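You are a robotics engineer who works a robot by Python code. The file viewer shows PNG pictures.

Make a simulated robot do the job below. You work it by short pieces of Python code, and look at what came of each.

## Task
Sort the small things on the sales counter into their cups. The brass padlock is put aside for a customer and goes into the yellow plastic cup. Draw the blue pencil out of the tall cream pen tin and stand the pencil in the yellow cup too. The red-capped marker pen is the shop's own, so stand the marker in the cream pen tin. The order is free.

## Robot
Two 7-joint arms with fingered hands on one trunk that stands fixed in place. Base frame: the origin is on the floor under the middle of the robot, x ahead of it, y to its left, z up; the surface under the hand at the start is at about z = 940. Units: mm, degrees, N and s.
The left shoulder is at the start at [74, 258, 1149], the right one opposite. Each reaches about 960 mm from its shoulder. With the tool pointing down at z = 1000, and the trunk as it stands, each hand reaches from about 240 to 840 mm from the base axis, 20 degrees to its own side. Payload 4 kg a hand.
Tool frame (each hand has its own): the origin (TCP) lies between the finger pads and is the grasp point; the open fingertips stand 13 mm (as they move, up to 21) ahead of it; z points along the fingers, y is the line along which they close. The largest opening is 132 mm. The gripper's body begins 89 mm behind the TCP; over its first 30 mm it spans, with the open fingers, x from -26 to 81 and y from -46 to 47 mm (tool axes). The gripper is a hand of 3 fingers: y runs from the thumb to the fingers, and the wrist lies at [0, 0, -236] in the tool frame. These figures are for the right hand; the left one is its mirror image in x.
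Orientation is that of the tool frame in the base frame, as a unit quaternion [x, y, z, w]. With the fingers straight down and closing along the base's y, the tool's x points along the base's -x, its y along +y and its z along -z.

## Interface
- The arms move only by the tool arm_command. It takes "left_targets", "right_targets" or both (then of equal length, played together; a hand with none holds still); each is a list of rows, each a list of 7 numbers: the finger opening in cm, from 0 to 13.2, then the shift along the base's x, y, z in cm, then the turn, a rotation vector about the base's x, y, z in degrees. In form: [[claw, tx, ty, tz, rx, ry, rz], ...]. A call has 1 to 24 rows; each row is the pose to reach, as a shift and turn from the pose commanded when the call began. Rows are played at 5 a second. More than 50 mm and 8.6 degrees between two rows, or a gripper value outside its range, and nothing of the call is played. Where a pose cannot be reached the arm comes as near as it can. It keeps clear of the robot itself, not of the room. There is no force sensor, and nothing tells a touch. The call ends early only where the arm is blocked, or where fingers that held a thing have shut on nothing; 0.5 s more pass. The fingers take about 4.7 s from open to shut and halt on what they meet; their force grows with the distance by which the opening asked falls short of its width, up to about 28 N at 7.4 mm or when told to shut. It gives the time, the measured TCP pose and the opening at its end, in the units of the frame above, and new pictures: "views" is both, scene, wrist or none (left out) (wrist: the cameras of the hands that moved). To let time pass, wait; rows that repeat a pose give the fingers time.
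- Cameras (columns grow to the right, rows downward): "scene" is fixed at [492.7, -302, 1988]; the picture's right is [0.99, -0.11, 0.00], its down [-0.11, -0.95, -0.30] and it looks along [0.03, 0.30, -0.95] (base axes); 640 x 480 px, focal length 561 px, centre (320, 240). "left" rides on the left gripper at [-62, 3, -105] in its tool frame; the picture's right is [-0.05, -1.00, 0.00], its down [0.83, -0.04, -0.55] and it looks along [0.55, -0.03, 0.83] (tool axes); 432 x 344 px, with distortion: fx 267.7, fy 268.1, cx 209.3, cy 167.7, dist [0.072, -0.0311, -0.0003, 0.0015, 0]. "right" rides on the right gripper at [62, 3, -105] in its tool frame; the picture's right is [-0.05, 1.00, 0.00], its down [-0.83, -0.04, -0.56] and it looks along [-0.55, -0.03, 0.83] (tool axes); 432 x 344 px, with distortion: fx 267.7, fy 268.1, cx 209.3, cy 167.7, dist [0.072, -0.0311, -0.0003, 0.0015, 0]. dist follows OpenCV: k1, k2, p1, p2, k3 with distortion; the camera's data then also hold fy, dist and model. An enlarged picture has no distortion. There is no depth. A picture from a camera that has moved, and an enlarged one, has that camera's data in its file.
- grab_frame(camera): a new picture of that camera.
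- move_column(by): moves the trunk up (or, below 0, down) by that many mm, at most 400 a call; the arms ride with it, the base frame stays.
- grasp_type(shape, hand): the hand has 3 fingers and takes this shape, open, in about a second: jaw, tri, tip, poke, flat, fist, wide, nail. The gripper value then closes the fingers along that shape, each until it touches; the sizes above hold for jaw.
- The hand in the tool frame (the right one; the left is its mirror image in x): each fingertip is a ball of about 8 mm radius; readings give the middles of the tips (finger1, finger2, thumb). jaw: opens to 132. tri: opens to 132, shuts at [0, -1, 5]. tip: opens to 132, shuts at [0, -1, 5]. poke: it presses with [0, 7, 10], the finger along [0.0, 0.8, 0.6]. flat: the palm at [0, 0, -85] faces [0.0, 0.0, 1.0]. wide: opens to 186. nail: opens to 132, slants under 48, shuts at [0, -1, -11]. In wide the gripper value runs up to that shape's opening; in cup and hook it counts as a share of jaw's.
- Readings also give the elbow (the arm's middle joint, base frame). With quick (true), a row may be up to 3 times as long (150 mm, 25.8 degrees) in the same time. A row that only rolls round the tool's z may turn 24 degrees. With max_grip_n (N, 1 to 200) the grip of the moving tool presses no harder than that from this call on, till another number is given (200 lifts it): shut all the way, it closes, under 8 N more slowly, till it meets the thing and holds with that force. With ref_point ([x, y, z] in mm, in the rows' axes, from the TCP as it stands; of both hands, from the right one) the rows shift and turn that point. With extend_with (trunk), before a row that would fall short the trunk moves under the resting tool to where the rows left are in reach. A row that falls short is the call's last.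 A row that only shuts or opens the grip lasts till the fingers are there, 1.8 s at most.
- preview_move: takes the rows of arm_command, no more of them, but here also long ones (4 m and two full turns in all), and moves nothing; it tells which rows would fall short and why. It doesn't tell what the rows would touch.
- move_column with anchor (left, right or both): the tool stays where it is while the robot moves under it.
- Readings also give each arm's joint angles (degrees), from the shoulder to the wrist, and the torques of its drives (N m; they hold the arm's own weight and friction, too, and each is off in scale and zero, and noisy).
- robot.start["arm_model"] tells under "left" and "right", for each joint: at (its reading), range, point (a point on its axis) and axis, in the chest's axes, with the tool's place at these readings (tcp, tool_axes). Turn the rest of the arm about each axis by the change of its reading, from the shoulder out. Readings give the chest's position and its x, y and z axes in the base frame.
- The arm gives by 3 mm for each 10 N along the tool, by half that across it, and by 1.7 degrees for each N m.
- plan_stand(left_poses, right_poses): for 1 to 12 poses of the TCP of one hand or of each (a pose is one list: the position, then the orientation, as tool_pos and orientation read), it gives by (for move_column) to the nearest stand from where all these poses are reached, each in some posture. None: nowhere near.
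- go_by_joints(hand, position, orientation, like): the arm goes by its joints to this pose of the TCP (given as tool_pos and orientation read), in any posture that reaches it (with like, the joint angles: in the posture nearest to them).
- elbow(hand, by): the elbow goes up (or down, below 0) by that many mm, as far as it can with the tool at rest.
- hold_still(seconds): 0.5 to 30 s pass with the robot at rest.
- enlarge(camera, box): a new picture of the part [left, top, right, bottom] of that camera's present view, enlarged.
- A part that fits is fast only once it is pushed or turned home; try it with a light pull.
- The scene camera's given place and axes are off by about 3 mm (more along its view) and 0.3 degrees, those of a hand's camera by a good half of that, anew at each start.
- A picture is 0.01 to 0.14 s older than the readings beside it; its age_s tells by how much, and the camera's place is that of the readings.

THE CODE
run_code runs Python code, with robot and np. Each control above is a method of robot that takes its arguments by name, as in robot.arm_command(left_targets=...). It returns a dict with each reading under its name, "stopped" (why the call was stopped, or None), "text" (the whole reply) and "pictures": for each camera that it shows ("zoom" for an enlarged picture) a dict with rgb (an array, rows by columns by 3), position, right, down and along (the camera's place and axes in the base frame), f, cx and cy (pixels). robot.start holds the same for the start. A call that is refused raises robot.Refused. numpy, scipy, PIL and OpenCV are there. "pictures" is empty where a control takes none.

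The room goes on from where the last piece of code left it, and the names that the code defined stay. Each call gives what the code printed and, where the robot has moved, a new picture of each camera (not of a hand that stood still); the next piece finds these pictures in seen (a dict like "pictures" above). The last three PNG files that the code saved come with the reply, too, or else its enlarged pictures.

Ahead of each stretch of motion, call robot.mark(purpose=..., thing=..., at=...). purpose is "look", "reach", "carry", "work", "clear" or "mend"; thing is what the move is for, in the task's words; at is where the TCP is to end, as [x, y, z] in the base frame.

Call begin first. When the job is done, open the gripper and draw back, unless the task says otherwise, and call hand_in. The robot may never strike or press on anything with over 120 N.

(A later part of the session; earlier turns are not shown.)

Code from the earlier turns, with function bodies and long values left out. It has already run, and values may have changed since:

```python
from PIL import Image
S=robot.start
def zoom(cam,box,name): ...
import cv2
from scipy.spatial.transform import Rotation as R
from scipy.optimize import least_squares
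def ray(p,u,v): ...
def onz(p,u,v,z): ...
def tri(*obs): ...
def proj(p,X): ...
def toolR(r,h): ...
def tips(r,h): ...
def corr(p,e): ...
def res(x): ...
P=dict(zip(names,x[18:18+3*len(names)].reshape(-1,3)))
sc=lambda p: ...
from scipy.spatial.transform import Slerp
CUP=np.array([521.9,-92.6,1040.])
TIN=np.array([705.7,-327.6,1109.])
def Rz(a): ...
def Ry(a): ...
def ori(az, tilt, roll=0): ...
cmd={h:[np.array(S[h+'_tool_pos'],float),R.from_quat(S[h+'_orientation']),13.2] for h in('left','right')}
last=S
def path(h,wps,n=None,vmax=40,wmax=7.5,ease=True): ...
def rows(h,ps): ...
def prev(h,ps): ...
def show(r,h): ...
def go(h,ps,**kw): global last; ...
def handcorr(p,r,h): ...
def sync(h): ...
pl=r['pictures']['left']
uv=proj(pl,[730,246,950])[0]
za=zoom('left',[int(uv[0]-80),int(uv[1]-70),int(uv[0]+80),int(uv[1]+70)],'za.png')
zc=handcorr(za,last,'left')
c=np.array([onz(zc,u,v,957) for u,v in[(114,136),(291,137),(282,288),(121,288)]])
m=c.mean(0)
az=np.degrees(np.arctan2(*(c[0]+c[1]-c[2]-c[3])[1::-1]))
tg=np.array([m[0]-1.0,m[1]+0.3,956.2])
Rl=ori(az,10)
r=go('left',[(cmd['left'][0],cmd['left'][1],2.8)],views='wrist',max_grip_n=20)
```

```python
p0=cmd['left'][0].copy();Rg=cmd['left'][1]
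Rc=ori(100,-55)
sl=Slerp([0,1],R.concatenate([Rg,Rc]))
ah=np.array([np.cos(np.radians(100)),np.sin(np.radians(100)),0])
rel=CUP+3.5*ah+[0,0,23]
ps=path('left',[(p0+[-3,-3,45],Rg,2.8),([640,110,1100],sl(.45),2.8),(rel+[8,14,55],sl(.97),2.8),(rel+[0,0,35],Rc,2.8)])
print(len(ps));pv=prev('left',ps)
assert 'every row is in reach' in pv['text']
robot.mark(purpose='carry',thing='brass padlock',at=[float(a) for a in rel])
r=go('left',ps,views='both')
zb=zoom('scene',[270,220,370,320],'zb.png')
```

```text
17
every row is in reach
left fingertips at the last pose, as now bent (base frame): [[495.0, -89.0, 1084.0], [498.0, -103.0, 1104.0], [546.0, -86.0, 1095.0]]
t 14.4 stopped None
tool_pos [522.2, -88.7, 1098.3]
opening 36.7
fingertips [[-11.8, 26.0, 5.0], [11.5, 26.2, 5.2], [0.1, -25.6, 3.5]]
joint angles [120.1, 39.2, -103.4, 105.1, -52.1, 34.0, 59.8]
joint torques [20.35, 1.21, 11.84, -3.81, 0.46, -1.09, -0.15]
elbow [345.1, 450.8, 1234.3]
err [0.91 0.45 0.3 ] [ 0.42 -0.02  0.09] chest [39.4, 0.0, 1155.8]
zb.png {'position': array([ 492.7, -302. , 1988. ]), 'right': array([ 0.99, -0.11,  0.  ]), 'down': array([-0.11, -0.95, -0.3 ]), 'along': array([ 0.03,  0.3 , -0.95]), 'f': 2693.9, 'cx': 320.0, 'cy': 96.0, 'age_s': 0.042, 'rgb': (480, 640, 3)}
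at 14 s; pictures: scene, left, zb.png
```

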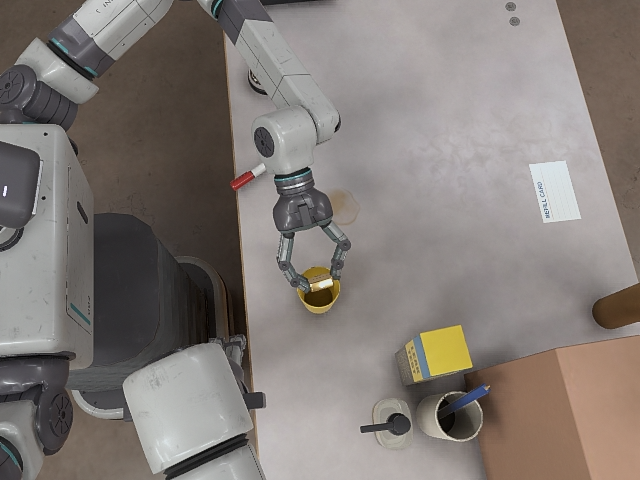

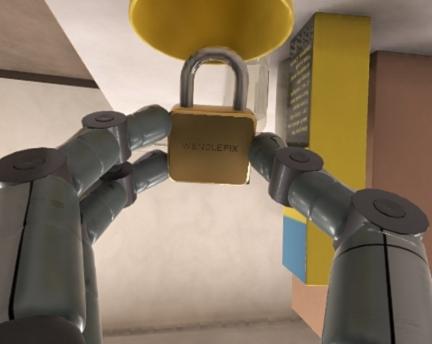

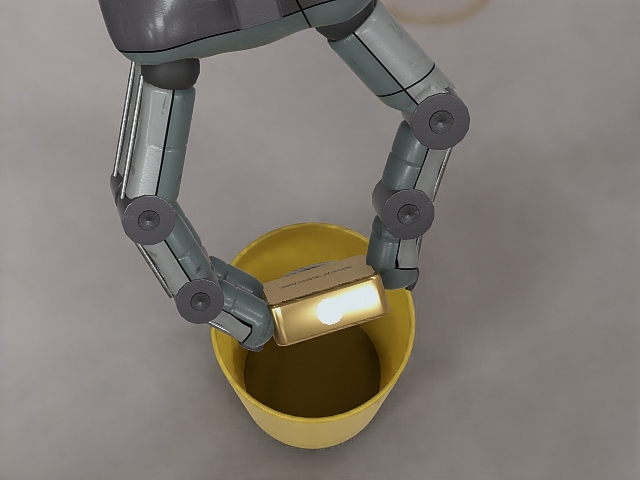

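```python
def overlay(p,sets,name,s=2):
    im=cv2.resize(np.ascontiguousarray(p['rgb']),None,fx=s,fy=s,interpolation=cv2.INTER_CUBIC)
    for X,col in sets:
        for u,v in proj(p,X):
            if abs(u)<5000 and abs(v)<5000:cv2.circle(im,(int(u*s),int(v*s)),2,col,-1)
    Image.fromarray(im).save(name)
def circle(c,r,n=48):
    t=np.linspace(0,2*np.pi,n,endpoint=False);return np.array(c)+r*np.stack([np.cos(t),np.sin(t),0*t],1)
overlay(handcorr(last['pictures']['left'],last,'left'),[(circle(CUP,36.6),(255,0,0)),(tips(last,'left'),(0,255,0)),(np.array([P['b1'],P['b4'],[*P['b1'][:2],940],[*P['b4'][:2],940]]),(0,0,255))],'o1.png')
overlay(sc(zb),[(circle(CUP,36.6),(255,0,0)),(tips(last,'left'),(0,255,0))],'o2.png',1)
```

```text
at 14 s; pictures: o1.png, o2.png
```

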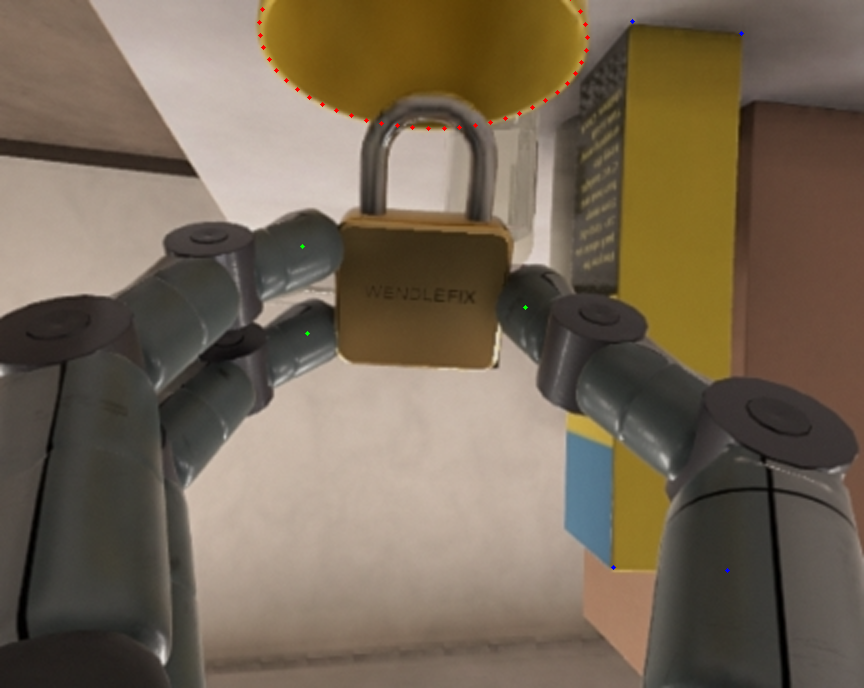

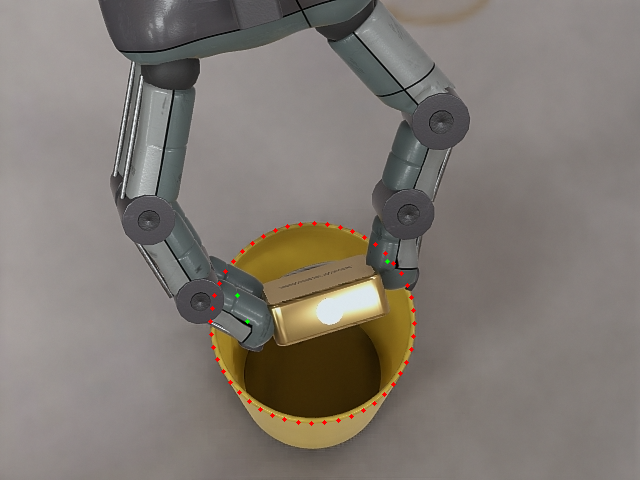

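```python
r=go('left',path('left',[(rel+[-.5,-.3,-1],Rc,2.8)],n=4),views='wrist')
overlay(handcorr(r['pictures']['left'],r,'left'),[(circle(CUP,36.6),(255,0,0))],'o1.png')
zb=zoom('scene',[270,230,370,330],'zb.png')
overlay(sc(zb),[(circle(CUP,36.6),(255,0,0))],'zb.png',1)
```

```text
t 15.7 stopped None
tool_pos [521.6, -87.8, 1061.8]
opening 36.7
fingertips [[-11.8, 26.0, 5.0], [11.5, 26.2, 5.2], [0.1, -25.6, 3.5]]
joint angles [117.1, 39.7, -105.0, 106.4, -54.4, 31.0, 58.8]
joint torques [20.5, 0.96, 11.75, -3.26, 0.44, -1.25, -0.16]
elbow [346.5, 453.8, 1219.9]
err [ 0.81  1.65 -0.2 ] [ 0.42 -0.02  0.09] chest [39.4, 0.1, 1155.8]
zb.png {'position': array([ 492.7, -302. , 1988. ]), 'right': array([ 0.99, -0.11,  0.  ]), 'down': array([-0.11, -0.95, -0.3 ]), 'along': array([ 0.03,  0.3 , -0.95]), 'f': 2693.9, 'cx': 320.0, 'cy': 48.0, 'age_s': 0.09, 'rgb': (480, 640, 3)}
at 16 s; pictures: scene, left, o1.png, zb.png
```

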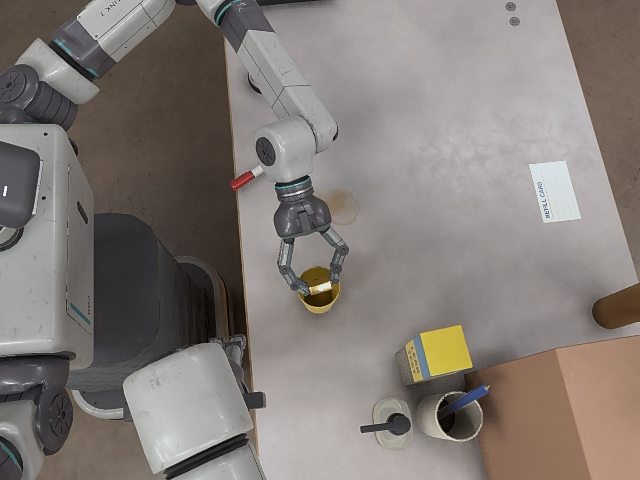

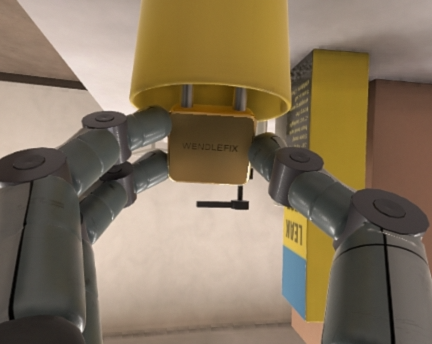

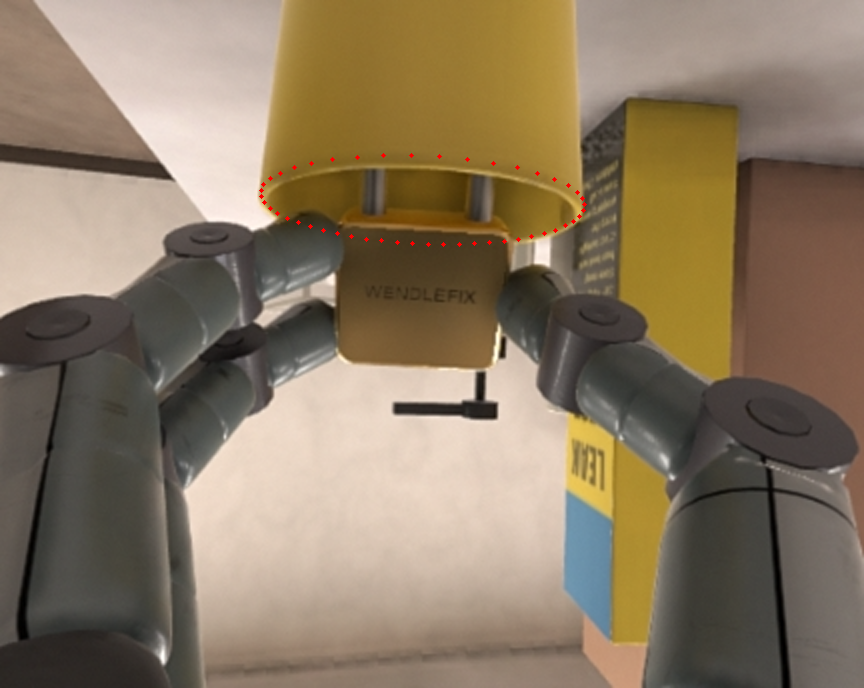

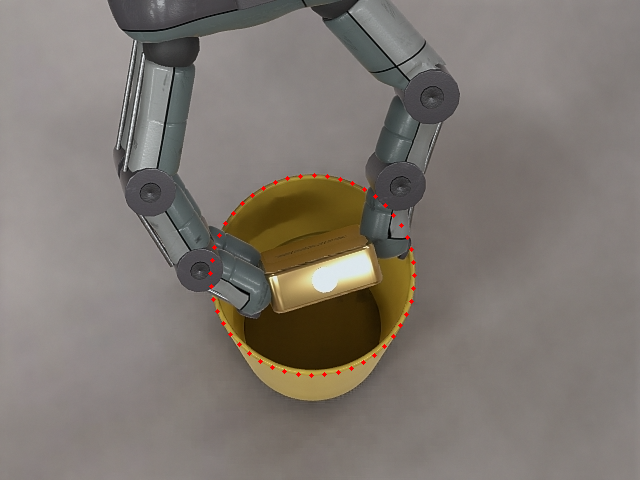

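```python
park=np.array([650,370,1200.]);Rp=ori(40,0)
robot.mark(purpose='clear',thing='brass padlock',at=[float(a) for a in park])
r=go('left',[(cmd['left'][0],cmd['left'][1],4.7)],views='wrist')
zb=zoom('scene',[270,240,370,330],'zb.png')
```

```text
t 16.8 stopped None
tool_pos [521.9, -87.5, 1062.0]
opening 47.2
fingertips [[-12.5, 31.3, 4.6], [12.0, 31.0, 5.2], [-0.3, -32.7, 4.1]]
joint angles [117.1, 39.7, -104.9, 106.3, -54.4, 31.1, 58.7]
joint torques [19.1, 1.11, 11.19, -3.23, 0.39, -0.96, -0.19]
elbow [346.5, 453.8, 1219.9]
err [1.11 1.95 0.  ] [ 0.42 -0.02  0.09] chest [39.3, 0.1, 1155.8]
zb.png {'position': array([ 492.7, -302. , 1988. ]), 'right': array([ 0.99, -0.11,  0.  ]), 'down': array([-0.11, -0.95, -0.3 ]), 'along': array([ 0.03,  0.3 , -0.95]), 'f': 2993.2, 'cx': 320.0, 'cy': 0.0, 'age_s': 0.038, 'rgb': (480, 640, 3)}
at 17 s; pictures: scene, left, zb.png
```

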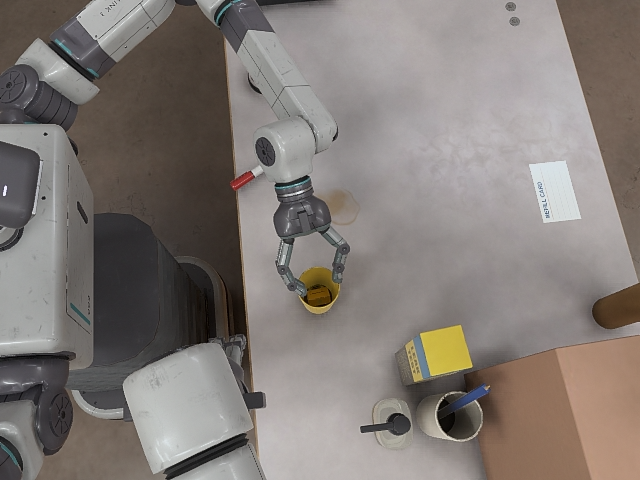

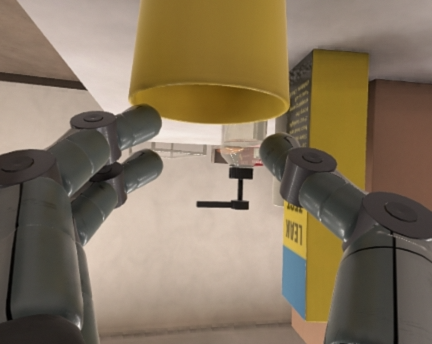

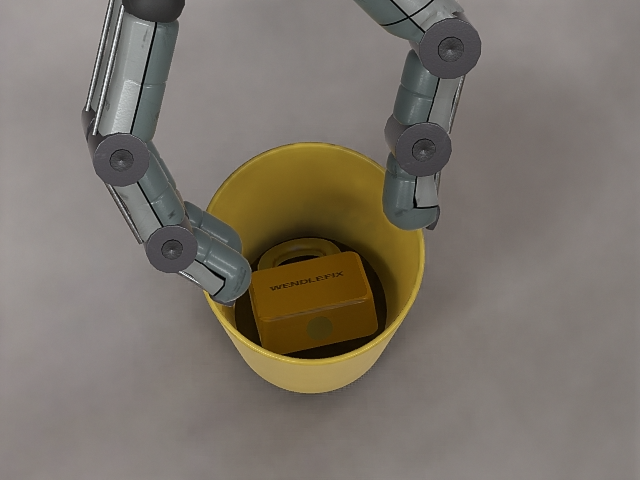

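```python
def pose(p,r):return [float(a) for a in p]+[float(a) for a in r.as_quat()]
for nm,kw in [('R pick',dict(right_poses=[pose([470,202,957],ori(30,-14,180))])),
 ('R tin45',dict(right_poses=[pose([700,-333,1130],ori(45,65,180))])),
 ('R pencil',dict(right_poses=[pose([722,-301,1175],ori(40,60,180)),pose([722,-301,1380],ori(40,60,180))])),
 ('L tin',dict(left_poses=[pose([700,-333,1130],ori(0,65,0))]))]:
    print(nm,robot.plan_stand(**kw)['text'])
zp1=zoom('scene',[432,370,500,421],'zp1.png')
zp2=zoom('right',[180,262,242,312],'zp2.png')
zp3=zoom('right',[160,220,265,312],'zp3.png')
```

```text
R pick by: None
R tin45 by: 0.0
R pencil by: 200.0
L tin by: None
zp1.png {'position': array([ 492.7, -302. , 1988. ]), 'right': array([ 0.99, -0.11,  0.  ]), 'down': array([-0.11, -0.95, -0.3 ]), 'along': array([ 0.03,  0.3 , -0.95]), 'f': 5282.2, 'cx': -1054.1, 'cy': -1223.5, 'age_s': 0.038, 'rgb': (480, 640, 3)}
zp2.png {'position': array([ 341.9, -279.7, 1429.7]), 'right': array([0.05, 1.  , 0.  ]), 'down': array([ 0.83, -0.04,  0.55]), 'along': array([ 0.55, -0.03, -0.83]), 'f': 1881.7, 'cx': 204.3, 'cy': -654.1, 'age_s': 0.026, 'rgb': (343, 432, 3)}
zp3.png {'position': array([ 341.9, -279.7, 1429.7]), 'right': array([0.05, 1.  , 0.  ]), 'down': array([ 0.83, -0.04,  0.55]), 'along': array([ 0.55, -0.03, -0.83]), 'f': 1023.4, 'cx': 203.9, 'cy': -198.5, 'age_s': 0.026, 'rgb': (343, 432, 3)}
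at 17 s; pictures: scene, zp1.png, zp2.png, zp3.png
```

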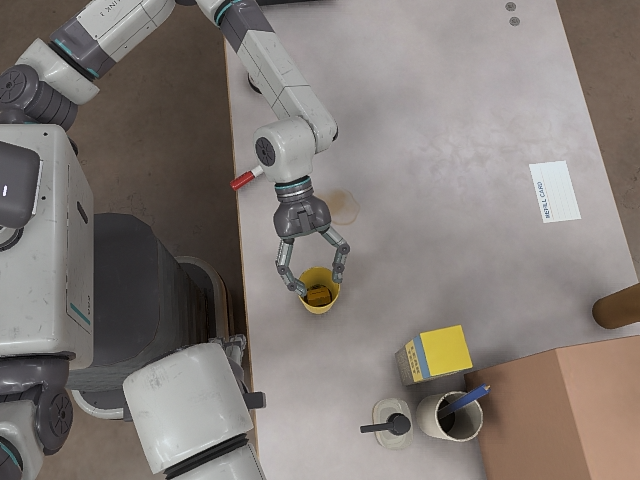

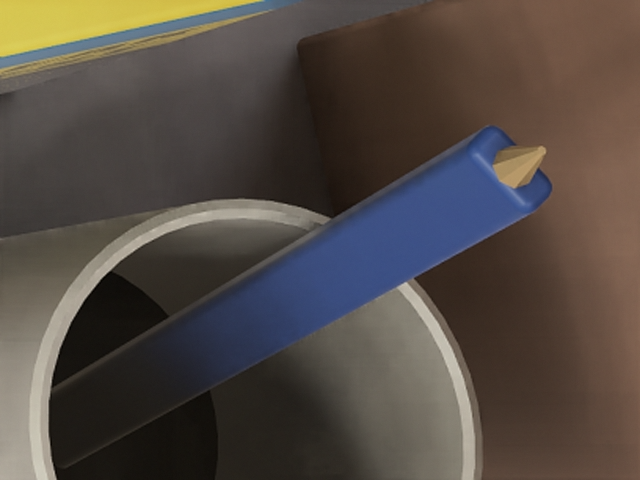

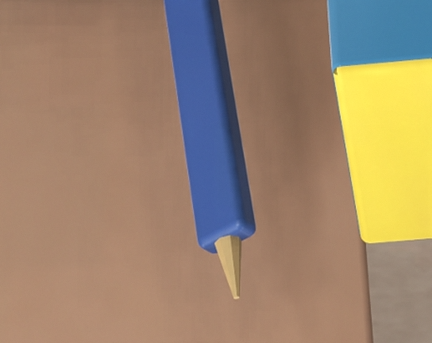

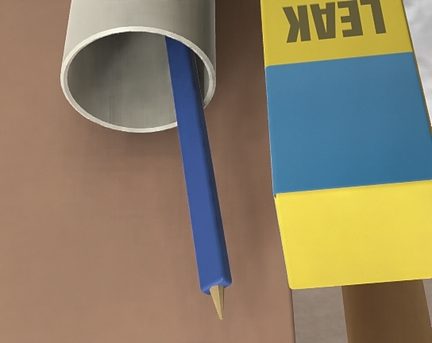

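```python
import time
t0=time.time()
ma=(P['m1']-P['m2']);ma[2]=0;print(np.linalg.norm(ma));ma/=np.linalg.norm(ma);MC=(P['m1']+P['m2'])/2;MC[2]=949
def st(h,p,r):return robot.plan_stand(**{h+'_poses':[pose(p,r)]})['by']
for s in(-45,-25,0,25,40):
    print('s',s,[(t,ro,st('right',MC+s*ma+[0,0,7],ori(30,t,ro))) for t in(-10,0,8,15) for ro in(0,180)])
for az in(-30,-15,0):
    print('L az',az,[(t,st('left',[700,-328,1135],ori(az,t,0))) for t in(65,80,90)])
print(time.time()-t0)
```

```text
133.2385259546504
s -45 [(-10, 0, -100.0), (-10, 180, -100.0), (0, 0, 0.0), (0, 180, 0.0), (8, 0, 0.0), (8, 180, 0.0), (15, 0, 0.0), (15, 180, 0.0)]
s -25 [(-10, 0, -100.0), (-10, 180, -100.0), (0, 0, 0.0), (0, 180, 0.0), (8, 0, 0.0), (8, 180, 0.0), (15, 0, 0.0), (15, 180, 0.0)]
s 0 [(-10, 0, -100.0), (-10, 180, -100.0), (0, 0, -100.0), (0, 180, -100.0), (8, 0, 0.0), (8, 180, 0.0), (15, 0, 0.0), (15, 180, 0.0)]
s 25 [(-10, 0, -100.0), (-10, 180, -100.0), (0, 0, -100.0), (0, 180, -100.0), (8, 0, -100.0), (8, 180, -100.0), (15, 0, 0.0), (15, 180, 0.0)]
s 40 [(-10, 0, -100.0), (-10, 180, -100.0), (0, 0, -100.0), (0, 180, -100.0), (8, 0, -100.0), (8, 180, -100.0), (15, 0, 0.0), (15, 180, 0.0)]
L az -30 [(65, 0.0), (80, 100.0), (90, 0.0)]
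L az -15 [(65, None), (80, None), (90, 0.0)]
L az 0 [(65, None), (80, None), (90, None)]
5.8569722175598145
at 17 s; pictures: scene
```

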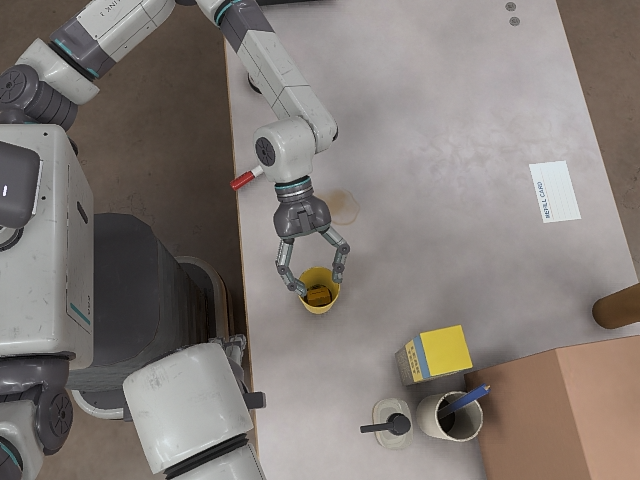

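```python
park=np.array([640,330,1190.]);Rp=ori(50,0)
p0=cmd['left'][0].copy();sl=Slerp([0,1],R.concatenate([cmd['left'][1],Rp]))
ps=path('left',[(p0+[-3,30,40],sl(.03),5),(park,Rp,7)])
pv=prev('left',ps);assert 'every row is in reach' in pv['text']
robot.mark(purpose='clear',thing='brass padlock',at=[float(a) for a in park])
r=go('left',ps)
zcup=zoom('scene',[280,260,360,320],'zcup.png')
im=np.clip(zcup['rgb'].astype(float)*2.0,0,255).astype(np.uint8);Image.fromarray(im).save('zcup.png')
```

```text
every row is in reach
left fingertips at the last pose, as now bent (base frame): [[624.0, 361.0, 1184.0], [609.0, 342.0, 1184.0], [665.0, 311.0, 1185.0]]
t 20.8 stopped None
tool_pos [638.4, 333.5, 1190.9]
opening 67.8
fingertips [[-12.1, 43.0, 4.7], [11.2, 41.7, 4.5], [-0.2, -42.7, 4.2]]
joint angles [135.8, 40.8, -107.5, 56.8, -71.4, 108.9, -25.0]
joint torques [20.64, -2.54, 9.0, -4.45, 0.32, -0.49, -0.16]
elbow [303.8, 454.7, 1301.5]
err [-1.6  3.5  0.9] [ 0.1   0.05 -0.31] chest [39.1, -0.3, 1156.7]
zcup.png {'position': array([ 492.7, -302. , 1988. ]), 'right': array([ 0.99, -0.11,  0.  ]), 'down': array([-0.11, -0.95, -0.3 ]), 'along': array([ 0.03,  0.3 , -0.95]), 'f': 4489.9, 'cx': 320.0, 'cy': -160.0, 'age_s': 0.097, 'rgb': (480, 640, 3)}
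at 21 s; pictures: scene, left, zcup.png
```

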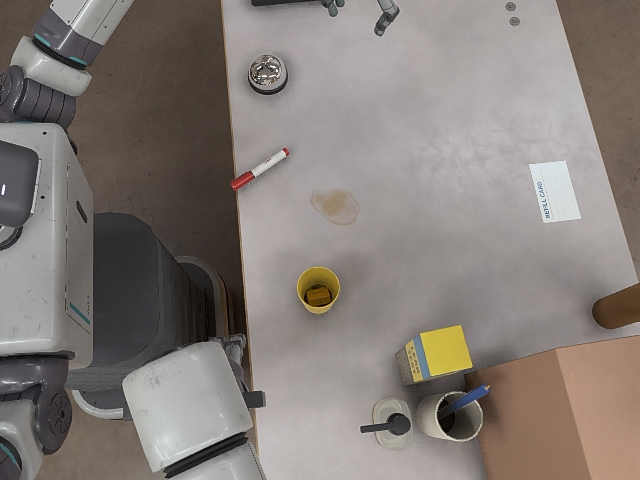

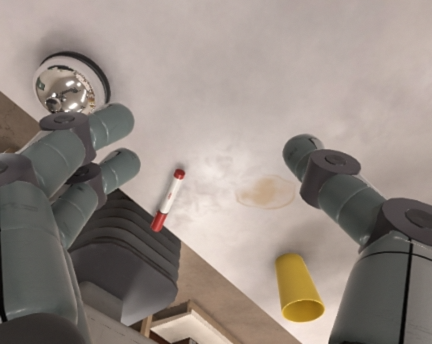

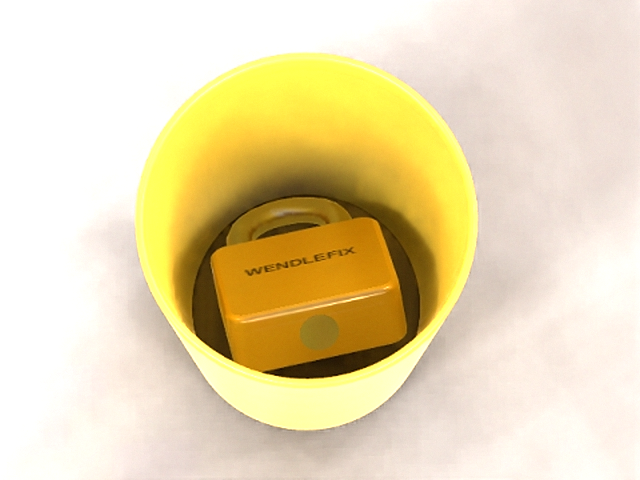

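```python
zs=sc(zcup)
mod=np.array([[1.5,12.6,8.5],[1.5,-12.6,8.5],[-17.1,0,0],[-17,19,8.3],[-17,-19,8.3],[17,19,8.3],[17,-19,8.3],[-17,19,-8.3],[-17,-19,-8.3],[40,0,0]])
uv=np.array([(245,272),(356,250),(319,331),(228,322),(399,285),(208,250),(377,215),(237,375),(408,338),(285,209)])
def f(x):
    X=R.from_euler('ZYX',x[3:],degrees=True).apply(mod)+x[:3]
    return np.r_[(proj(zs,X)-uv).ravel()/2,(X[-1,2]-946)/.7]
s_=least_squares(f,[522,-100,975,100,50,0]);print(s_.x,s_.cost)
LP=s_.x[:3];LR=R.from_euler('ZYX',s_.x[3:],degrees=True);print(LR.apply(mod)+LP)
rim=np.array([onz(zs,u,v,1041) for u,v in[(136,222),(478,222),(307,52),(307,386)]]);print('cup',rim,rim[:2].mean(0),rim[2:].mean(0))
# pencil
a=sc(zp1);b=handcorr(zp2,last,'right');c=handcorr(zp3,last,'right')
print('tip',tri((a,544,149),(b,237,298)))
T,_=tri((a,512,170),(b,228,238));print('top',T,_)
print('corner near-left',tri((a,472,143),(b,241,222)),'near-right',tri((a,528,208),(b,200,241)),'far-left',tri((a,492,126),(b,255,233)))
def plane(p,uv1,uv2):
    o,d1=ray(p,*uv1);_,d2=ray(p,*uv2);n=np.cross(d1,d2);return n/np.linalg.norm(n)
n1=plane(a,(512,170),(130,385));n2=plane(c,(216,286),(184,50));ax=np.cross(n1,n2);ax/=np.linalg.norm(ax)*np.sign(ax[2]);print(ax,np.degrees(np.arccos(ax[2])),np.degrees(np.arctan2(ax[1],ax[0])),np.degrees(np.arccos(abs(n1@n2))))
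for z in(1109,944):
    X=T+ax*(z-T[2])/ax[2];print(X,np.linalg.norm(X[:2]-TIN[:2]))
print('rim contact',onz(a,330,275,1109),onz(c,194,118,1109))
```

```text
[521.62 -96.31 975.97  94.89  48.37  -0.69] 30.327036076710524
[[ 508.34  -90.18  980.4 ]
 [ 533.43  -87.81  980.6 ]
 [ 522.59 -107.63  988.75]
 [ 503.04 -103.18  994.04]
 [ 540.87  -99.6   994.34]
 [ 501.11  -80.67  968.63]
 [ 538.94  -77.09  968.93]
 [ 504.29 -115.52  983.01]
 [ 542.12 -111.94  983.32]
 [ 519.35  -69.83  946.07]]
cup [[ 485.03  -89.49 1041.  ]
 [ 558.04  -98.1  1041.  ]
 [ 525.96  -56.31 1041.  ]
 [ 517.35 -129.14 1041.  ]] [ 521.53  -93.79 1041.  ] [ 521.65  -92.72 1041.  ]
tip (array([ 729.65, -291.65, 1209.5 ]), [0.0, 0.0])
top [ 728.27 -293.58 1196.84] [0.3, 0.3]
corner near-left (array([ 723.41, -289.85, 1196.25]), [0.4, 0.4]) near-right (array([ 729.53, -299.41, 1196.59]), [0.1, 0.1]) far-left (array([ 726.63, -287.4 , 1196.89]), [0.0, 0.0])
[0.05 0.12 0.99] 7.284168259408379 67.68438182377959 18.77364404521615
[ 724.01 -303.97 1109.  ] 29.89679217793552
[ 716.   -323.48  944.  ] 11.096324915796526
rim contact [ 721.93 -305.36 1109.  ] [ 733.51 -303.32 1109.  ]
at 21 s; pictures: none, as the robot has not moved
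```

```python
zm=zoom('left',[135,160,205,240],'zm.png')
zm2=zoom('scene',[210,130,310,205],'zm2.png')
MG=MC-42*ma+[0,0,7];Rm=ori(30.4,12)
pre=MG-Rm.apply([0,0,70])
seq=[(pre,Rm,4),(MG,Rm,4),(MG+[0,0,60],Rm,2),
 (np.array([420,60,1120]),ori(70,10),2),
 (np.array([460,-100,1200]),ori(45,25,-75),2),
 (np.array([560,-280,1250]),ori(45,50,-135),2),
 (np.array([690,-340,1255]),ori(45,70,-179.9),2),
 (np.array([695,-338,1134]),ori(45,70,-179.9),2),
 (np.array([723,-300,1172]),ori(45,70,-179.9),2),
 (np.array([715,-310,1360]),ori(45,75,-179.9),2),
 (np.array([620,-300,1360]),ori(55,75,-179.9),2),
 (np.array([520,-65,1310]),ori(85,75,-179.9),2),
 (np.array([520,-50,1172]),ori(85,70,-179.9),2)]
pv=prev('right',seq)
```

```text
zm.png {'position': array([ 675.7,  380.2, 1296.5]), 'right': array([ 0.8 , -0.61,  0.  ]), 'down': array([-0.5 , -0.66,  0.56]), 'along': array([-0.34, -0.44, -0.83]), 'f': 1154.6, 'cx': 384.8, 'cy': 33.2, 'age_s': 0.046, 'rgb': (343, 432, 3)}
zm2.png {'position': array([ 492.7, -302. , 1988. ]), 'right': array([ 0.99, -0.11,  0.  ]), 'down': array([-0.11, -0.95, -0.3 ]), 'along': array([ 0.03,  0.3 , -0.95]), 'f': 3591.9, 'cx': 704.0, 'cy': 704.0, 'age_s': 0.097, 'rgb': (480, 640, 3)}
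right hand would fall short: row 1, 2, 3, 4, 5 (row 1: joint 2 at its end (1 is at the shoulder); short by 241.0 mm and 15.0 degrees; another posture of the arm reaches the last pose; with extend_with the robot looks for a place from which the rows are in reach)
right fingertips at the last pose, as now bent (base frame): [[593.0, -46.0, 1182.0], [592.0, -54.0, 1160.0], [444.0, -38.0, 1172.0]]
at 21 s; pictures: scene, zm.png, zm2.png
```

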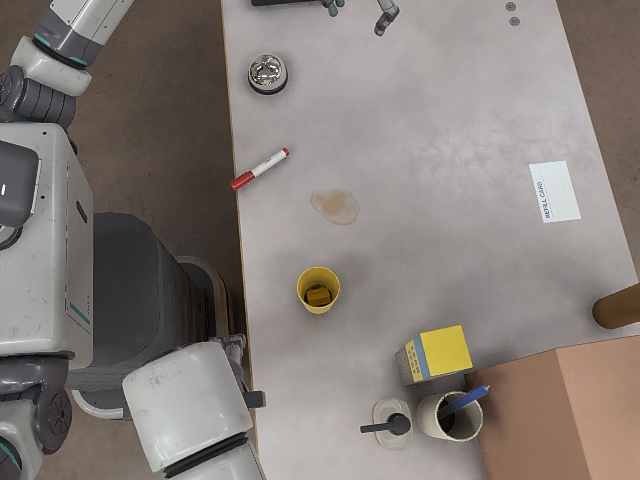

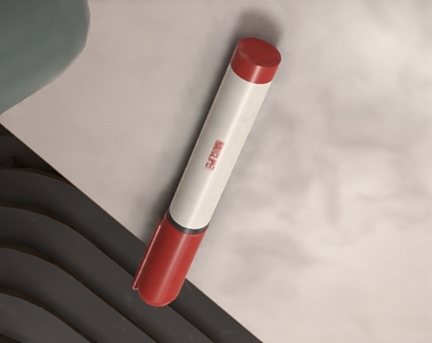

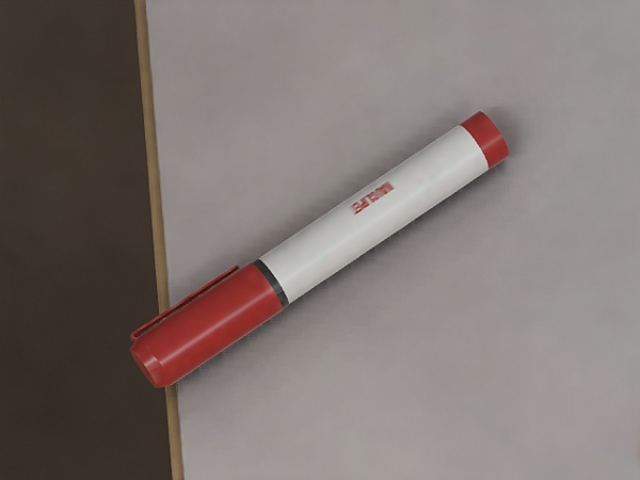

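```python
AM=S['arm_model']
def fk(h,q,r=None):
    r=r or last;m=AM[h];Rm_=np.eye(3);t=np.zeros(3);pts=[]
    for i in range(7):
        p=np.array(m['point'][i]);pts.append(Rm_@p+t)
        Ri=R.from_rotvec(np.array(m['axis'][i])/np.linalg.norm(m['axis'][i])*np.radians(q[i]-m['at'][i])).as_matrix()
        t=t+Rm_@(p-Ri@p);Rm_=Rm_@Ri
    C=np.array(r['chest axes']).T;c=np.array(r['chest position'])
    return C@(Rm_@np.array(m['tcp'])+t)+c,C@Rm_@np.array(m['tool_axes']).T,np.array(pts)@C.T+c
for h in('left','right'):
    p,M,pts_=fk(h,last[h+'_joint angles']);print(p,last[h+'_tool_pos'],np.degrees(R.from_matrix(M@toolR(last,h).T).magnitude()),pts_[3])
def ik(h,p,rot,q0,w=.02):
    rg=np.array(AM[h]['range']);q0=np.array(q0,float)
    def f(q):
        a,M,_=fk(h,q);return np.r_[a-p,5*np.degrees(R.from_matrix(M@rot.as_matrix().T).as_rotvec()),w*(q-q0)]
    s=least_squares(f,np.clip(q0,rg[:,0]+1,rg[:,1]-1),bounds=(rg[:,0],rg[:,1]));return s.x,np.linalg.norm(s.fun[:6])
rng=np.random.default_rng(0);rg=np.array(AM['right']['range']);sols=[]
for i in range(30):
    q,e=ik('right',pre,Rm,rng.uniform(rg[:,0],rg[:,1]))
    if e<1:sols.append(q);print(q.round(0),fk('right',q)[2][3].round(0))
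```

```text
[ 634.8   332.55 1194.93] [638.4, 333.5, 1190.9] 0.36128985355027526 [ 306.67  457.65 1299.87]
[ 396.08 -281.39 1328.34] [401.0, -282.1, 1326.1] 0.3363277906368587 [  75.25 -436.81 1440.69]
[ 170.  -12. -131.  103.  -17.   45.  119.] [ 211. -167. 1449.]
[  87.   -5.  -61.   96. -115.  115.  148.] [ 403. -198. 1082.]
[107.   3. -79. 116.  88. -96.  -7.] [ 412. -245. 1192.]
[  94.   -1.  -72.  116.   79. -108.   -8.] [ 412. -224. 1117.]
[ 170.  -12. -131.  103.  -17.   45.  119.] [ 211. -167. 1449.]
[  87.   -5.  -61.   96. -115.  115.  148.] [ 403. -198. 1082.]
at 21 s; pictures: none, as the robot has not moved
```

```python
qn=np.array(last['right_joint angles'])
cands=[]
for j1 in(100,110,120,130,145,160):
    q,e=ik('right',pre,Rm,[j1,-3,-61-(j1-87)*.85,97,-115+(j1-87)*1.2,115-(j1-87)*.85,140]);cands.append(q)
    print(q.round(0),round(e,2),fk('right',q)[2][[3,5]].round(0).tolist())
for q in(cands[2],cands[4]):
    print()
    for t in np.linspace(0,1,11):
        p,M,pp=fk('right',qn+(q-qn)*t);print(p.round(0),M[:,2].round(2),pp[3].round(0),pp[5].round(0))
```

```text
[  99.   -1.  -71.   95. -102.  103.  152.] 0.0 [[413.0, -223.0, 1148.0], [346.0, 129.0, 1256.0]]
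[110.   2. -81.  95. -91.  93. 153.] 0.0 [[409.0, -237.0, 1208.0], [346.0, 129.0, 1256.0]]
[121.   3. -91.  95. -80.  83. 153.] 0.0 [[394.0, -242.0, 1268.0], [346.0, 129.0, 1256.0]]
[ 132.    2. -101.   96.  -70.   73.  150.] 0.0 [[367.0, -239.0, 1323.0], [346.0, 129.0, 1256.0]]
[ 148.   -1. -114.   97.  -52.   60.  142.] 0.0 [[315.0, -221.0, 1388.0], [346.0, 129.0, 1256.0]]
[ 160.   -6. -124.  100.  -35.   51.  132.] 0.0 [[263.0, -196.0, 1427.0], [346.0, 129.0, 1256.0]]

[ 396. -281. 1328.] [ 0.  0. -1.] [  75. -437. 1441.] [ 395. -282. 1565.]
[ 394. -376. 1318.] [ 0.12  0.19 -0.97] [  40. -507. 1381.] [ 366. -421. 1549.]
[ 403. -435. 1275.] [ 0.19  0.37 -0.91] [  32. -559. 1305.] [ 357. -522. 1490.]
[ 430. -446. 1217.] [ 0.21  0.52 -0.83] [  56. -590. 1226.] [ 381. -570. 1412.]
[ 471. -407. 1166.] [ 0.17  0.64 -0.75] [ 108. -597. 1158.] [ 432. -558. 1343.]
[ 510. -323. 1134.] [ 0.08  0.71 -0.7 ] [ 179. -580. 1115.] [ 492. -490. 1300.]
[ 530. -210. 1122.] [-0.03  0.7  -0.71] [ 258. -541. 1101.] [ 536. -377. 1290.]
[ 519.  -89. 1118.] [-0.1   0.63 -0.77] [ 328. -483. 1117.] [ 543. -237. 1300.]
[ 480.   22. 1106.] [-0.11  0.49 -0.87] [ 379. -410. 1158.] [ 506.  -93. 1311.]
[ 429.  106. 1075.] [-0.01  0.3  -0.95] [ 402. -328. 1212.] [ 433.   35. 1301.]
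[ 388.  153. 1024.] [ 0.18  0.11 -0.98] [ 394. -242. 1268.] [ 346.  129. 1256.]

[ 396. -281. 1328.] [ 0.  0. -1.] [  75. -437. 1441.] [ 395. -282. 1565.]
[ 394. -373. 1327.] [ 0.17  0.25 -0.95] [  30. -509. 1377.] [ 354. -433. 1553.]
[ 407. -426. 1295.] [ 0.28  0.48 -0.83] [  21. -563. 1294.] [ 341. -539. 1491.]
[ 441. -424. 1253.] [ 0.3   0.67 -0.68] [  52. -592. 1214.] [ 371. -582. 1414.]
[ 487. -366. 1226.] [ 0.23  0.8  -0.55] [ 116. -596. 1155.] [ 431. -555. 1356.]
[ 519. -261. 1220.] [ 0.1   0.87 -0.48] [ 198. -575. 1131.] [ 495. -466. 1334.]
[ 517. -130. 1225.] [-0.05  0.86 -0.51] [ 279. -531. 1146.] [ 528. -333. 1345.]
[ 479.   -1. 1218.] [-0.15  0.77 -0.62] [ 340. -467. 1194.] [ 515. -183. 1364.]
[ 423.  101. 1178.] [-0.16  0.6  -0.78] [ 368. -391. 1262.] [ 461.  -41. 1363.]
[ 383.  154. 1105.] [-0.05  0.37 -0.93] [ 358. -307. 1332.] [ 394.   67. 1324.]
[ 388.  153. 1024.] [ 0.18  0.11 -0.98] [ 315. -221. 1388.] [ 346.  129. 1256.]
at 21 s; pictures: none, as the robot has not moved
```

```python
hi=np.array([388,150,1110.])
q,e=ik('right',hi,Rm,[148,-1,-110,95,-52,70,142]);print(q,e)
zmin=[]
for t in np.linspace(0,1,11):
    p,M,pp=fk('right',qn+(q-qn)*t);ft=p+np.array([[0,84,13],[0,-84,13],[81,0,-105]])@M.T
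    print(p.round(0),ft.round(0).tolist(),pp[3].round(0));zmin.append(ft[:,2].min())
assert min(zmin[:8])>1160
robot.mark(purpose='reach',thing='red-capped marker pen',at=[float(a) for a in MG])
r=robot.go_by_joints(hand='right',position=[float(a) for a in hi],orientation=[float(a) for a in Rm.as_quat()],like=[float(a) for a in q])
last=r;cmd['right']=[hi.copy(),Rm,13.2];show(r,'right')
```

```text
[ 149.37    2.67 -106.72   92.42  -50.4    71.03  139.27] 0.0005392201895230102
[ 396. -281. 1328.] [[396.0, -197.0, 1315.0], [396.0, -365.0, 1315.0], [315.0, -281.0, 1433.0]] [  75. -437. 1441.]
[ 389. -372. 1334.] [[404.0, -289.0, 1345.0], [378.0, -448.0, 1299.0], [293.0, -382.0, 1425.0]] [  29. -507. 1378.]
[ 395. -427. 1309.] [[416.0, -352.0, 1342.0], [381.0, -490.0, 1253.0], [290.0, -451.0, 1386.0]] [  18. -560. 1298.]
[ 424. -433. 1273.] [[443.0, -368.0, 1324.0], [413.0, -481.0, 1204.0], [317.0, -475.0, 1339.0]] [  46. -591. 1220.]
[ 467. -387. 1249.] [[479.0, -330.0, 1311.0], [461.0, -423.0, 1173.0], [364.0, -450.0, 1305.0]] [ 107. -597. 1162.]
[ 502. -296. 1247.] [[506.0, -243.0, 1314.0], [501.0, -326.0, 1168.0], [410.0, -377.0, 1296.0]] [ 187. -580. 1138.]
[ 509. -176. 1258.] [[502.0, -121.0, 1323.0], [515.0, -208.0, 1179.0], [432.0, -271.0, 1308.0]] [ 266. -540. 1152.]
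[ 482.  -50. 1261.] [[463.0, 10.0, 1318.0], [498.0, -90.0, 1187.0], [418.0, -150.0, 1320.0]] [ 327. -481. 1200.]
[ 434.   57. 1236.] [[403.0, 124.0, 1278.0], [462.0, 6.0, 1175.0], [375.0, -36.0, 1310.0]] [ 356. -408. 1268.]
[ 394.  127. 1180.] [[353.0, 200.0, 1197.0], [433.0, 64.0, 1139.0], [327.0, 51.0, 1266.0]] [ 348. -327. 1340.]
[ 388.  150. 1110.] [[348.0, 224.0, 1097.0], [433.0, 79.0, 1097.0], [301.0, 99.0, 1196.0]] [ 307. -244. 1399.]
Traceback (most recent call last):
  File "code27", line 10, in <module>
    r=robot.go_by_joints(hand='right',position=[float(a) for a in hi],orientation=[float(a) for a in Rm.as_quat()],like=[float(a) for a in q])
Refused: it found no way there; nothing moved
at 21 s; pictures: scene
```

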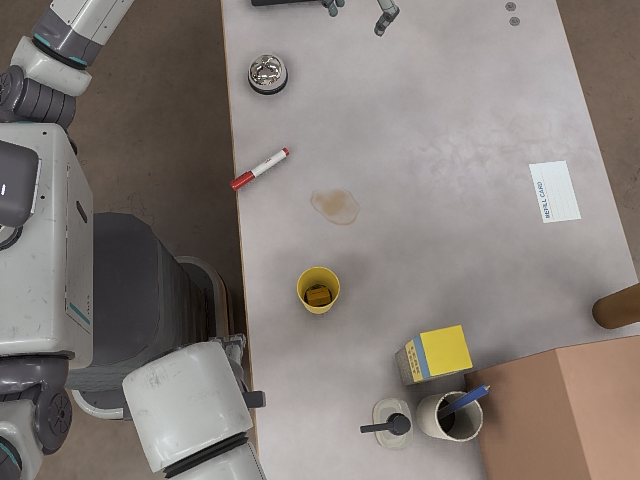

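```python
def boxd(X,lo,hi_):
    return np.linalg.norm(np.maximum(np.maximum(np.array(lo)-X,X-np.array(hi_)),0),axis=-1)
OBS={'cup':([485,-130,940],[559,-56,1041]),'soap':([555,-372,940],[645,-288,1116]),'box':([649,-270,940],[713,-206,1208]),'carton':([768,-470,940],[1100,-255,1352]),'tin':([670,-364,940],[742,-285,1210])}
HP=np.array([[0,84,13],[0,-84,13],[0,0,13],[0,75,-50],[0,-75,-50],[81,0,-105],[0,0,-120],[0,0,-200]])
def swing(q):
    p0=fk('right',qn)[0];p1=fk('right',q)[0];dev=0;ds=0;cl=1e9
    for t in np.linspace(0,1,21):
        p,M,pp=fk('right',qn+(q-qn)*t);dev=max(dev,np.linalg.norm(p-p0-(p1-p0)*t))
        u=np.clip((p-p0)@(p1-p0)/np.sum((p1-p0)**2),0,1);ds=max(ds,np.linalg.norm(p-p0-(p1-p0)*u))
        X=p+HP@M.T;cl=min(cl,min(boxd(X,*b).min() for b in OBS.values()))
    return round(dev),round(ds),round(cl)
C=[]
for e_,rot in[([420,130,1100],Rm),([450,60,1130],Rm),([420,0,1150],Rm),([420,-100,1180],Rm),([400,-200,1200],Rm),([420,100,1150],ori(70,40,40))]:
    for j1 in(125,140,155,168):
        q,e=ik('right',np.array(e_,float),rot,[j1,10,-61-(j1-87)*.85,97,-115+(j1-87)*1.1,125-(j1-87)*.85,130]);
        C.append((e_,rot,q));print(len(C)-1,e_,q.round(0),round(e,1),swing(q),fk('right',q)[2][3].round(0))
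```

```text
0 [420, 130, 1100] [128.   7. -89.  90. -73.  87. 144.] 0.0 (310, 199, 34) [ 378. -268. 1305.]
1 [420, 130, 1100] [ 143.    6. -104.   92.  -58.   74.  138.] 0.0 (294, 178, 44) [ 334. -265. 1370.]
2 [420, 130, 1100] [ 155.    3. -117.   94.  -42.   64.  130.] 0.0 (278, 161, 73) [ 284. -248. 1419.]
3 [420, 130, 1100] [ 164.   -1. -126.   96.  -29.   59.  122.] 0.0 (263, 149, 99) [ 242. -227. 1445.]
4 [450, 60, 1130] [129.  18. -88.  94. -72.  90. 137.] 0.0 (289, 195, 38) [ 368. -333. 1305.]
5 [450, 60, 1130] [ 143.   17. -105.   95.  -58.   78.  132.] 0.0 (275, 179, 46) [ 325. -330. 1369.]
6 [450, 60, 1130] [ 157.   14. -119.   97.  -44.   68.  124.] 0.0 (260, 165, 68) [ 277. -312. 1419.]
7 [450, 60, 1130] [ 166.    9. -130.   99.  -32.   62.  116.] 0.0 (246, 153, 89) [ 237. -289. 1448.]
8 [420, 0, 1150] [130.  28. -86. 104. -69.  93. 138.] 0.0 (256, 177, 73) [ 347. -390. 1306.]
9 [420, 0, 1150] [ 147.   28. -103.  105.  -57.   81.  132.] 0.0 (246, 166, 82) [ 299. -391. 1369.]
10 [420, 0, 1150] [ 161.   25. -119.  106.  -45.   71.  124.] 0.0 (233, 156, 97) [ 246. -375. 1421.]
11 [420, 0, 1150] [ 170.   21. -129.  108.  -35.   66.  117.] 0.0 (224, 148, 98) [ 209. -355. 1448.]
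12 [420, -100, 1180] [132.  44. -83. 109. -67.  99. 129.] 0.0 (225, 175, 96) [ 302. -471. 1289.]
13 [420, -100, 1180] [ 149.   44. -103.  110.  -58.   89.  124.] 0.0 (222, 172, 100) [ 256. -473. 1342.]
14 [420, -100, 1180] [ 166.   41. -122.  111.  -48.   80.  116.] 0.0 (215, 166, 105) [ 207. -459. 1392.]
15 [420, -100, 1180] [ 170.   39. -127.  111.  -45.   77.  114.] 0.0 (211, 165, 108) [ 192. -451. 1405.]
16 [400, -200, 1200] [133.  60. -81. 113. -64. 106. 120.] 0.0 (197, 181, 127) [ 238. -536. 1260.]
17 [400, -200, 1200] [ 151.   60. -101.  114.  -59.   99.  115.] 0.0 (201, 185, 126) [ 203. -538. 1296.]
18 [400, -200, 1200] [ 170.   58. -123.  114.  -53.   91.  110.] 0.0 (203, 186, 123) [ 163. -531. 1335.]
19 [400, -200, 1200] [ 170.   58. -123.  114.  -53.   91.  110.] 0.0 (203, 186, 123) [ 163. -531. 1335.]
20 [420, 100, 1150] [119.  31. -79. 111. -78.  64. 145.] 0.0 (291, 184, 29) [ 364. -408. 1249.]
21 [420, 100, 1150] [137.  33. -98. 112. -64.  50. 139.] 0.0 (280, 166, 42) [ 322. -414. 1324.]
22 [420, 100, 1150] [ 152.   30. -115.  114.  -48.   39.  129.] 0.0 (263, 151, 71) [ 279. -404. 1381.]
23 [420, 100, 1150] [ 161.   27. -125.  116.  -35.   33.  119.] 0.0 (250, 138, 94) [ 247. -390. 1413.]
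at 21 s; pictures: none, as the robot has not moved
```

```python
robot.mark(purpose='reach',thing='red-capped marker pen',at=[float(a) for a in MG])
for i in(3,7,10,11,13,14,16):
    e_,rot,q=C[i]
    try:
        r=robot.go_by_joints(hand='right',position=[float(a) for a in e_],orientation=[float(a) for a in rot.as_quat()],like=[float(a) for a in q])
    except robot.Refused as ex:
        print(i,ex);continue
    last=r;cmd['right']=[np.array(e_,float),rot,13.2];print(i);show(r,'right');break
pv=prev('right',seq)
```

```text
3 it found no way there; nothing moved
7 it found no way there; nothing moved
10 it found no way there; nothing moved
11 it found no way there; nothing moved
13 it found no way there; nothing moved
14 it found no way there; nothing moved
16
t 26.4 stopped None
tool_pos [400.5, -200.5, 1200.8]
opening 131.9
fingertips [[12.1, 73.7, 5.4], [-11.9, 74.2, 5.0], [0.4, -74.8, 3.8]]
joint angles [133.9, 60.1, -80.2, 113.7, -63.8, 105.9, 120.1]
joint torques [12.45, -5.49, 7.43, -3.89, 0.77, -0.05, -0.05]
elbow [238.3, -539.7, 1257.0]
err [ 0.5 -0.5  0.8] [ 0.31 -0.06  0.19] chest [39.8, 0.3, 1155.1]
every row is in reach
right fingertips at the last pose, as now bent (base frame): [[595.0, -48.0, 1181.0], [594.0, -56.0, 1159.0], [446.0, -40.0, 1171.0]]
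at 26 s; pictures: scene, right
```

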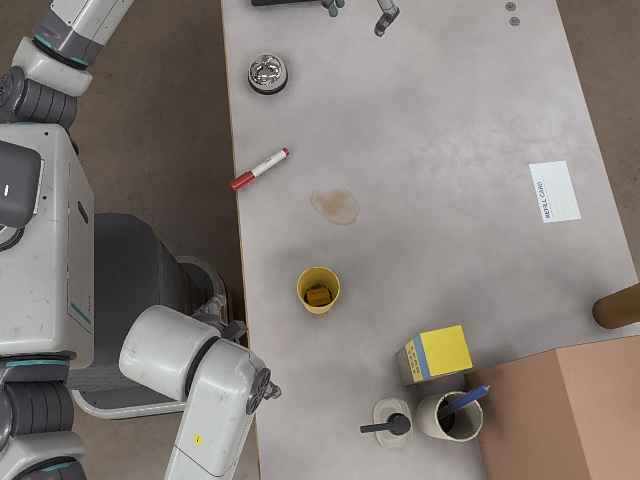

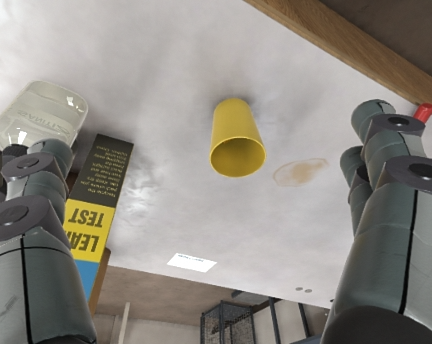

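```python
pre=MG-Rm.apply([0,0,60])
ps=path('right',[([395,70,1085],Rm,6.6),(pre,Rm,4.4)],n=16)
pv=prev('right',ps);assert 'every row is in reach' in pv['text']
r=go('right',ps,views='wrist')
pr=r['pictures']['right']
za=zoom('right',[90,50,330,260],'za.png')
```

```text
every row is in reach
right fingertips at the last pose, as now bent (base frame): [[343.0, 213.0, 1007.0], [363.0, 225.0, 1012.0], [428.0, 90.0, 1011.0]]
t 30.7 stopped None
tool_pos [389.7, 154.3, 1012.6]
opening 43.5
fingertips [[11.9, 28.9, 4.7], [-11.5, 29.8, 5.4], [0.0, -30.6, 4.8]]
joint angles [124.3, 2.6, -94.1, 96.2, -78.2, 79.2, 152.8]
joint torques [17.08, 3.2, 9.73, -2.61, 0.78, -0.04, -0.11]
elbow [389.3, -239.8, 1282.8]
err [ 0.02 -0.22 -2.09] [-0.04 -0.02  0.01] chest [40.4, 2.0, 1155.6]
za.png {'position': array([ 318.7,  117. , 1103.9]), 'right': array([-0.46,  0.89,  0.01]), 'down': array([0.62, 0.32, 0.72]), 'along': array([ 0.63,  0.34, -0.7 ]), 'f': 442.7, 'cx': 215.2, 'cy': 191.8, 'age_s': 0.034, 'rgb': (343, 432, 3)}
at 31 s; pictures: scene, right, za.png
```

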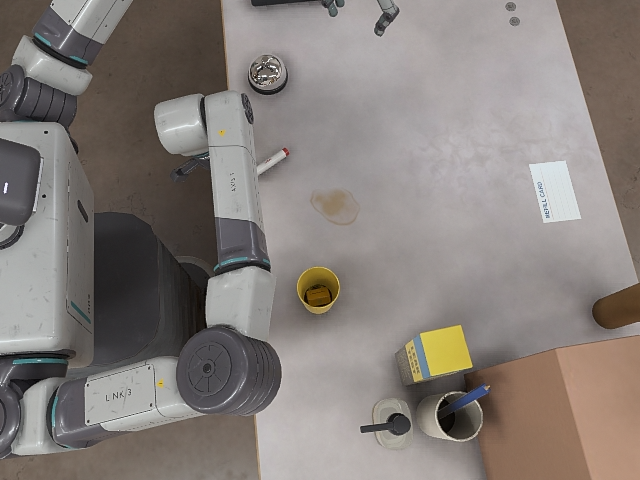

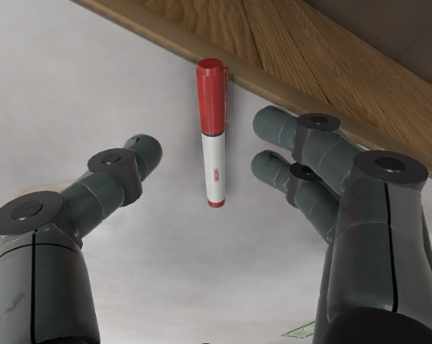

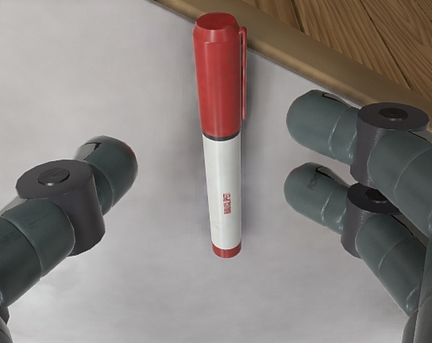

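```python
zb=zoom('right',[160,50,270,145],'zb.png')
zc=handcorr(za,last,'right');s3=sc(zm2)
print('cap end',tri((s3,145,368),(zc,215,21)),'logo',tri((s3,372,198),(zc,227,203)),'clip tip',tri((s3,237,268),(zc,244,118)),'clip root',tri((s3,133,336),(zc,243,30)))
for z in(949,951):
    A=(onz(zc,194,50,z)+onz(zc,240,50,z))/2;B=(onz(zc,211,243,z)+onz(zc,242,243,z))/2
    print(z,A,B,np.degrees(np.arctan2(*(B-A)[1::-1])),np.linalg.norm(onz(zc,194,50,z)-onz(zc,240,50,z)),np.linalg.norm(onz(zc,211,243,z)-onz(zc,242,243,z)))
print('edge',onz(zc,150,0,940),onz(zc,310,82,940),onz(s3,146,0,940),onz(s3,184,479,940),MG)
print(proj(zc,tips(last,'right')))
```

```text
zb.png {'position': array([ 318.7,  117. , 1103.9]), 'right': array([-0.46,  0.89,  0.01]), 'down': array([0.62, 0.32, 0.72]), 'along': array([ 0.63,  0.34, -0.7 ]), 'f': 982.9, 'cx': 195.2, 'cy': 425.9, 'age_s': 0.034, 'rgb': (343, 432, 3)}
cap end (array([378.66, 150.5 , 948.79]), [1.1, 1.1]) logo (array([454.07, 196.4 , 956.52]), [0.9, 0.9]) clip tip (array([409.68, 180.27, 950.85]), [1.1, 1.1]) clip root (array([375.93, 160.35, 951.7 ]), [1.0, 1.0])
949 [388.72 157.35 949.  ] [490.8  217.35 949.  ] 30.445470941184922 17.37423065037817 17.63968495569273
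951 [387.79 156.83 951.  ] [488.56 216.06 951.  ] 30.445470941184922 17.150307766571757 17.412340838753167
edge [386.7  128.59 940.  ] [387.67 201.52 940.  ] [386.95 282.21 940.  ] [386.69 114.58 940.  ] [400.44 160.83 956.  ]
[[313.67 109.32]
 [310.47 181.4 ]
 [102.32 157.48]]
at 31 s; pictures: zb.png
```

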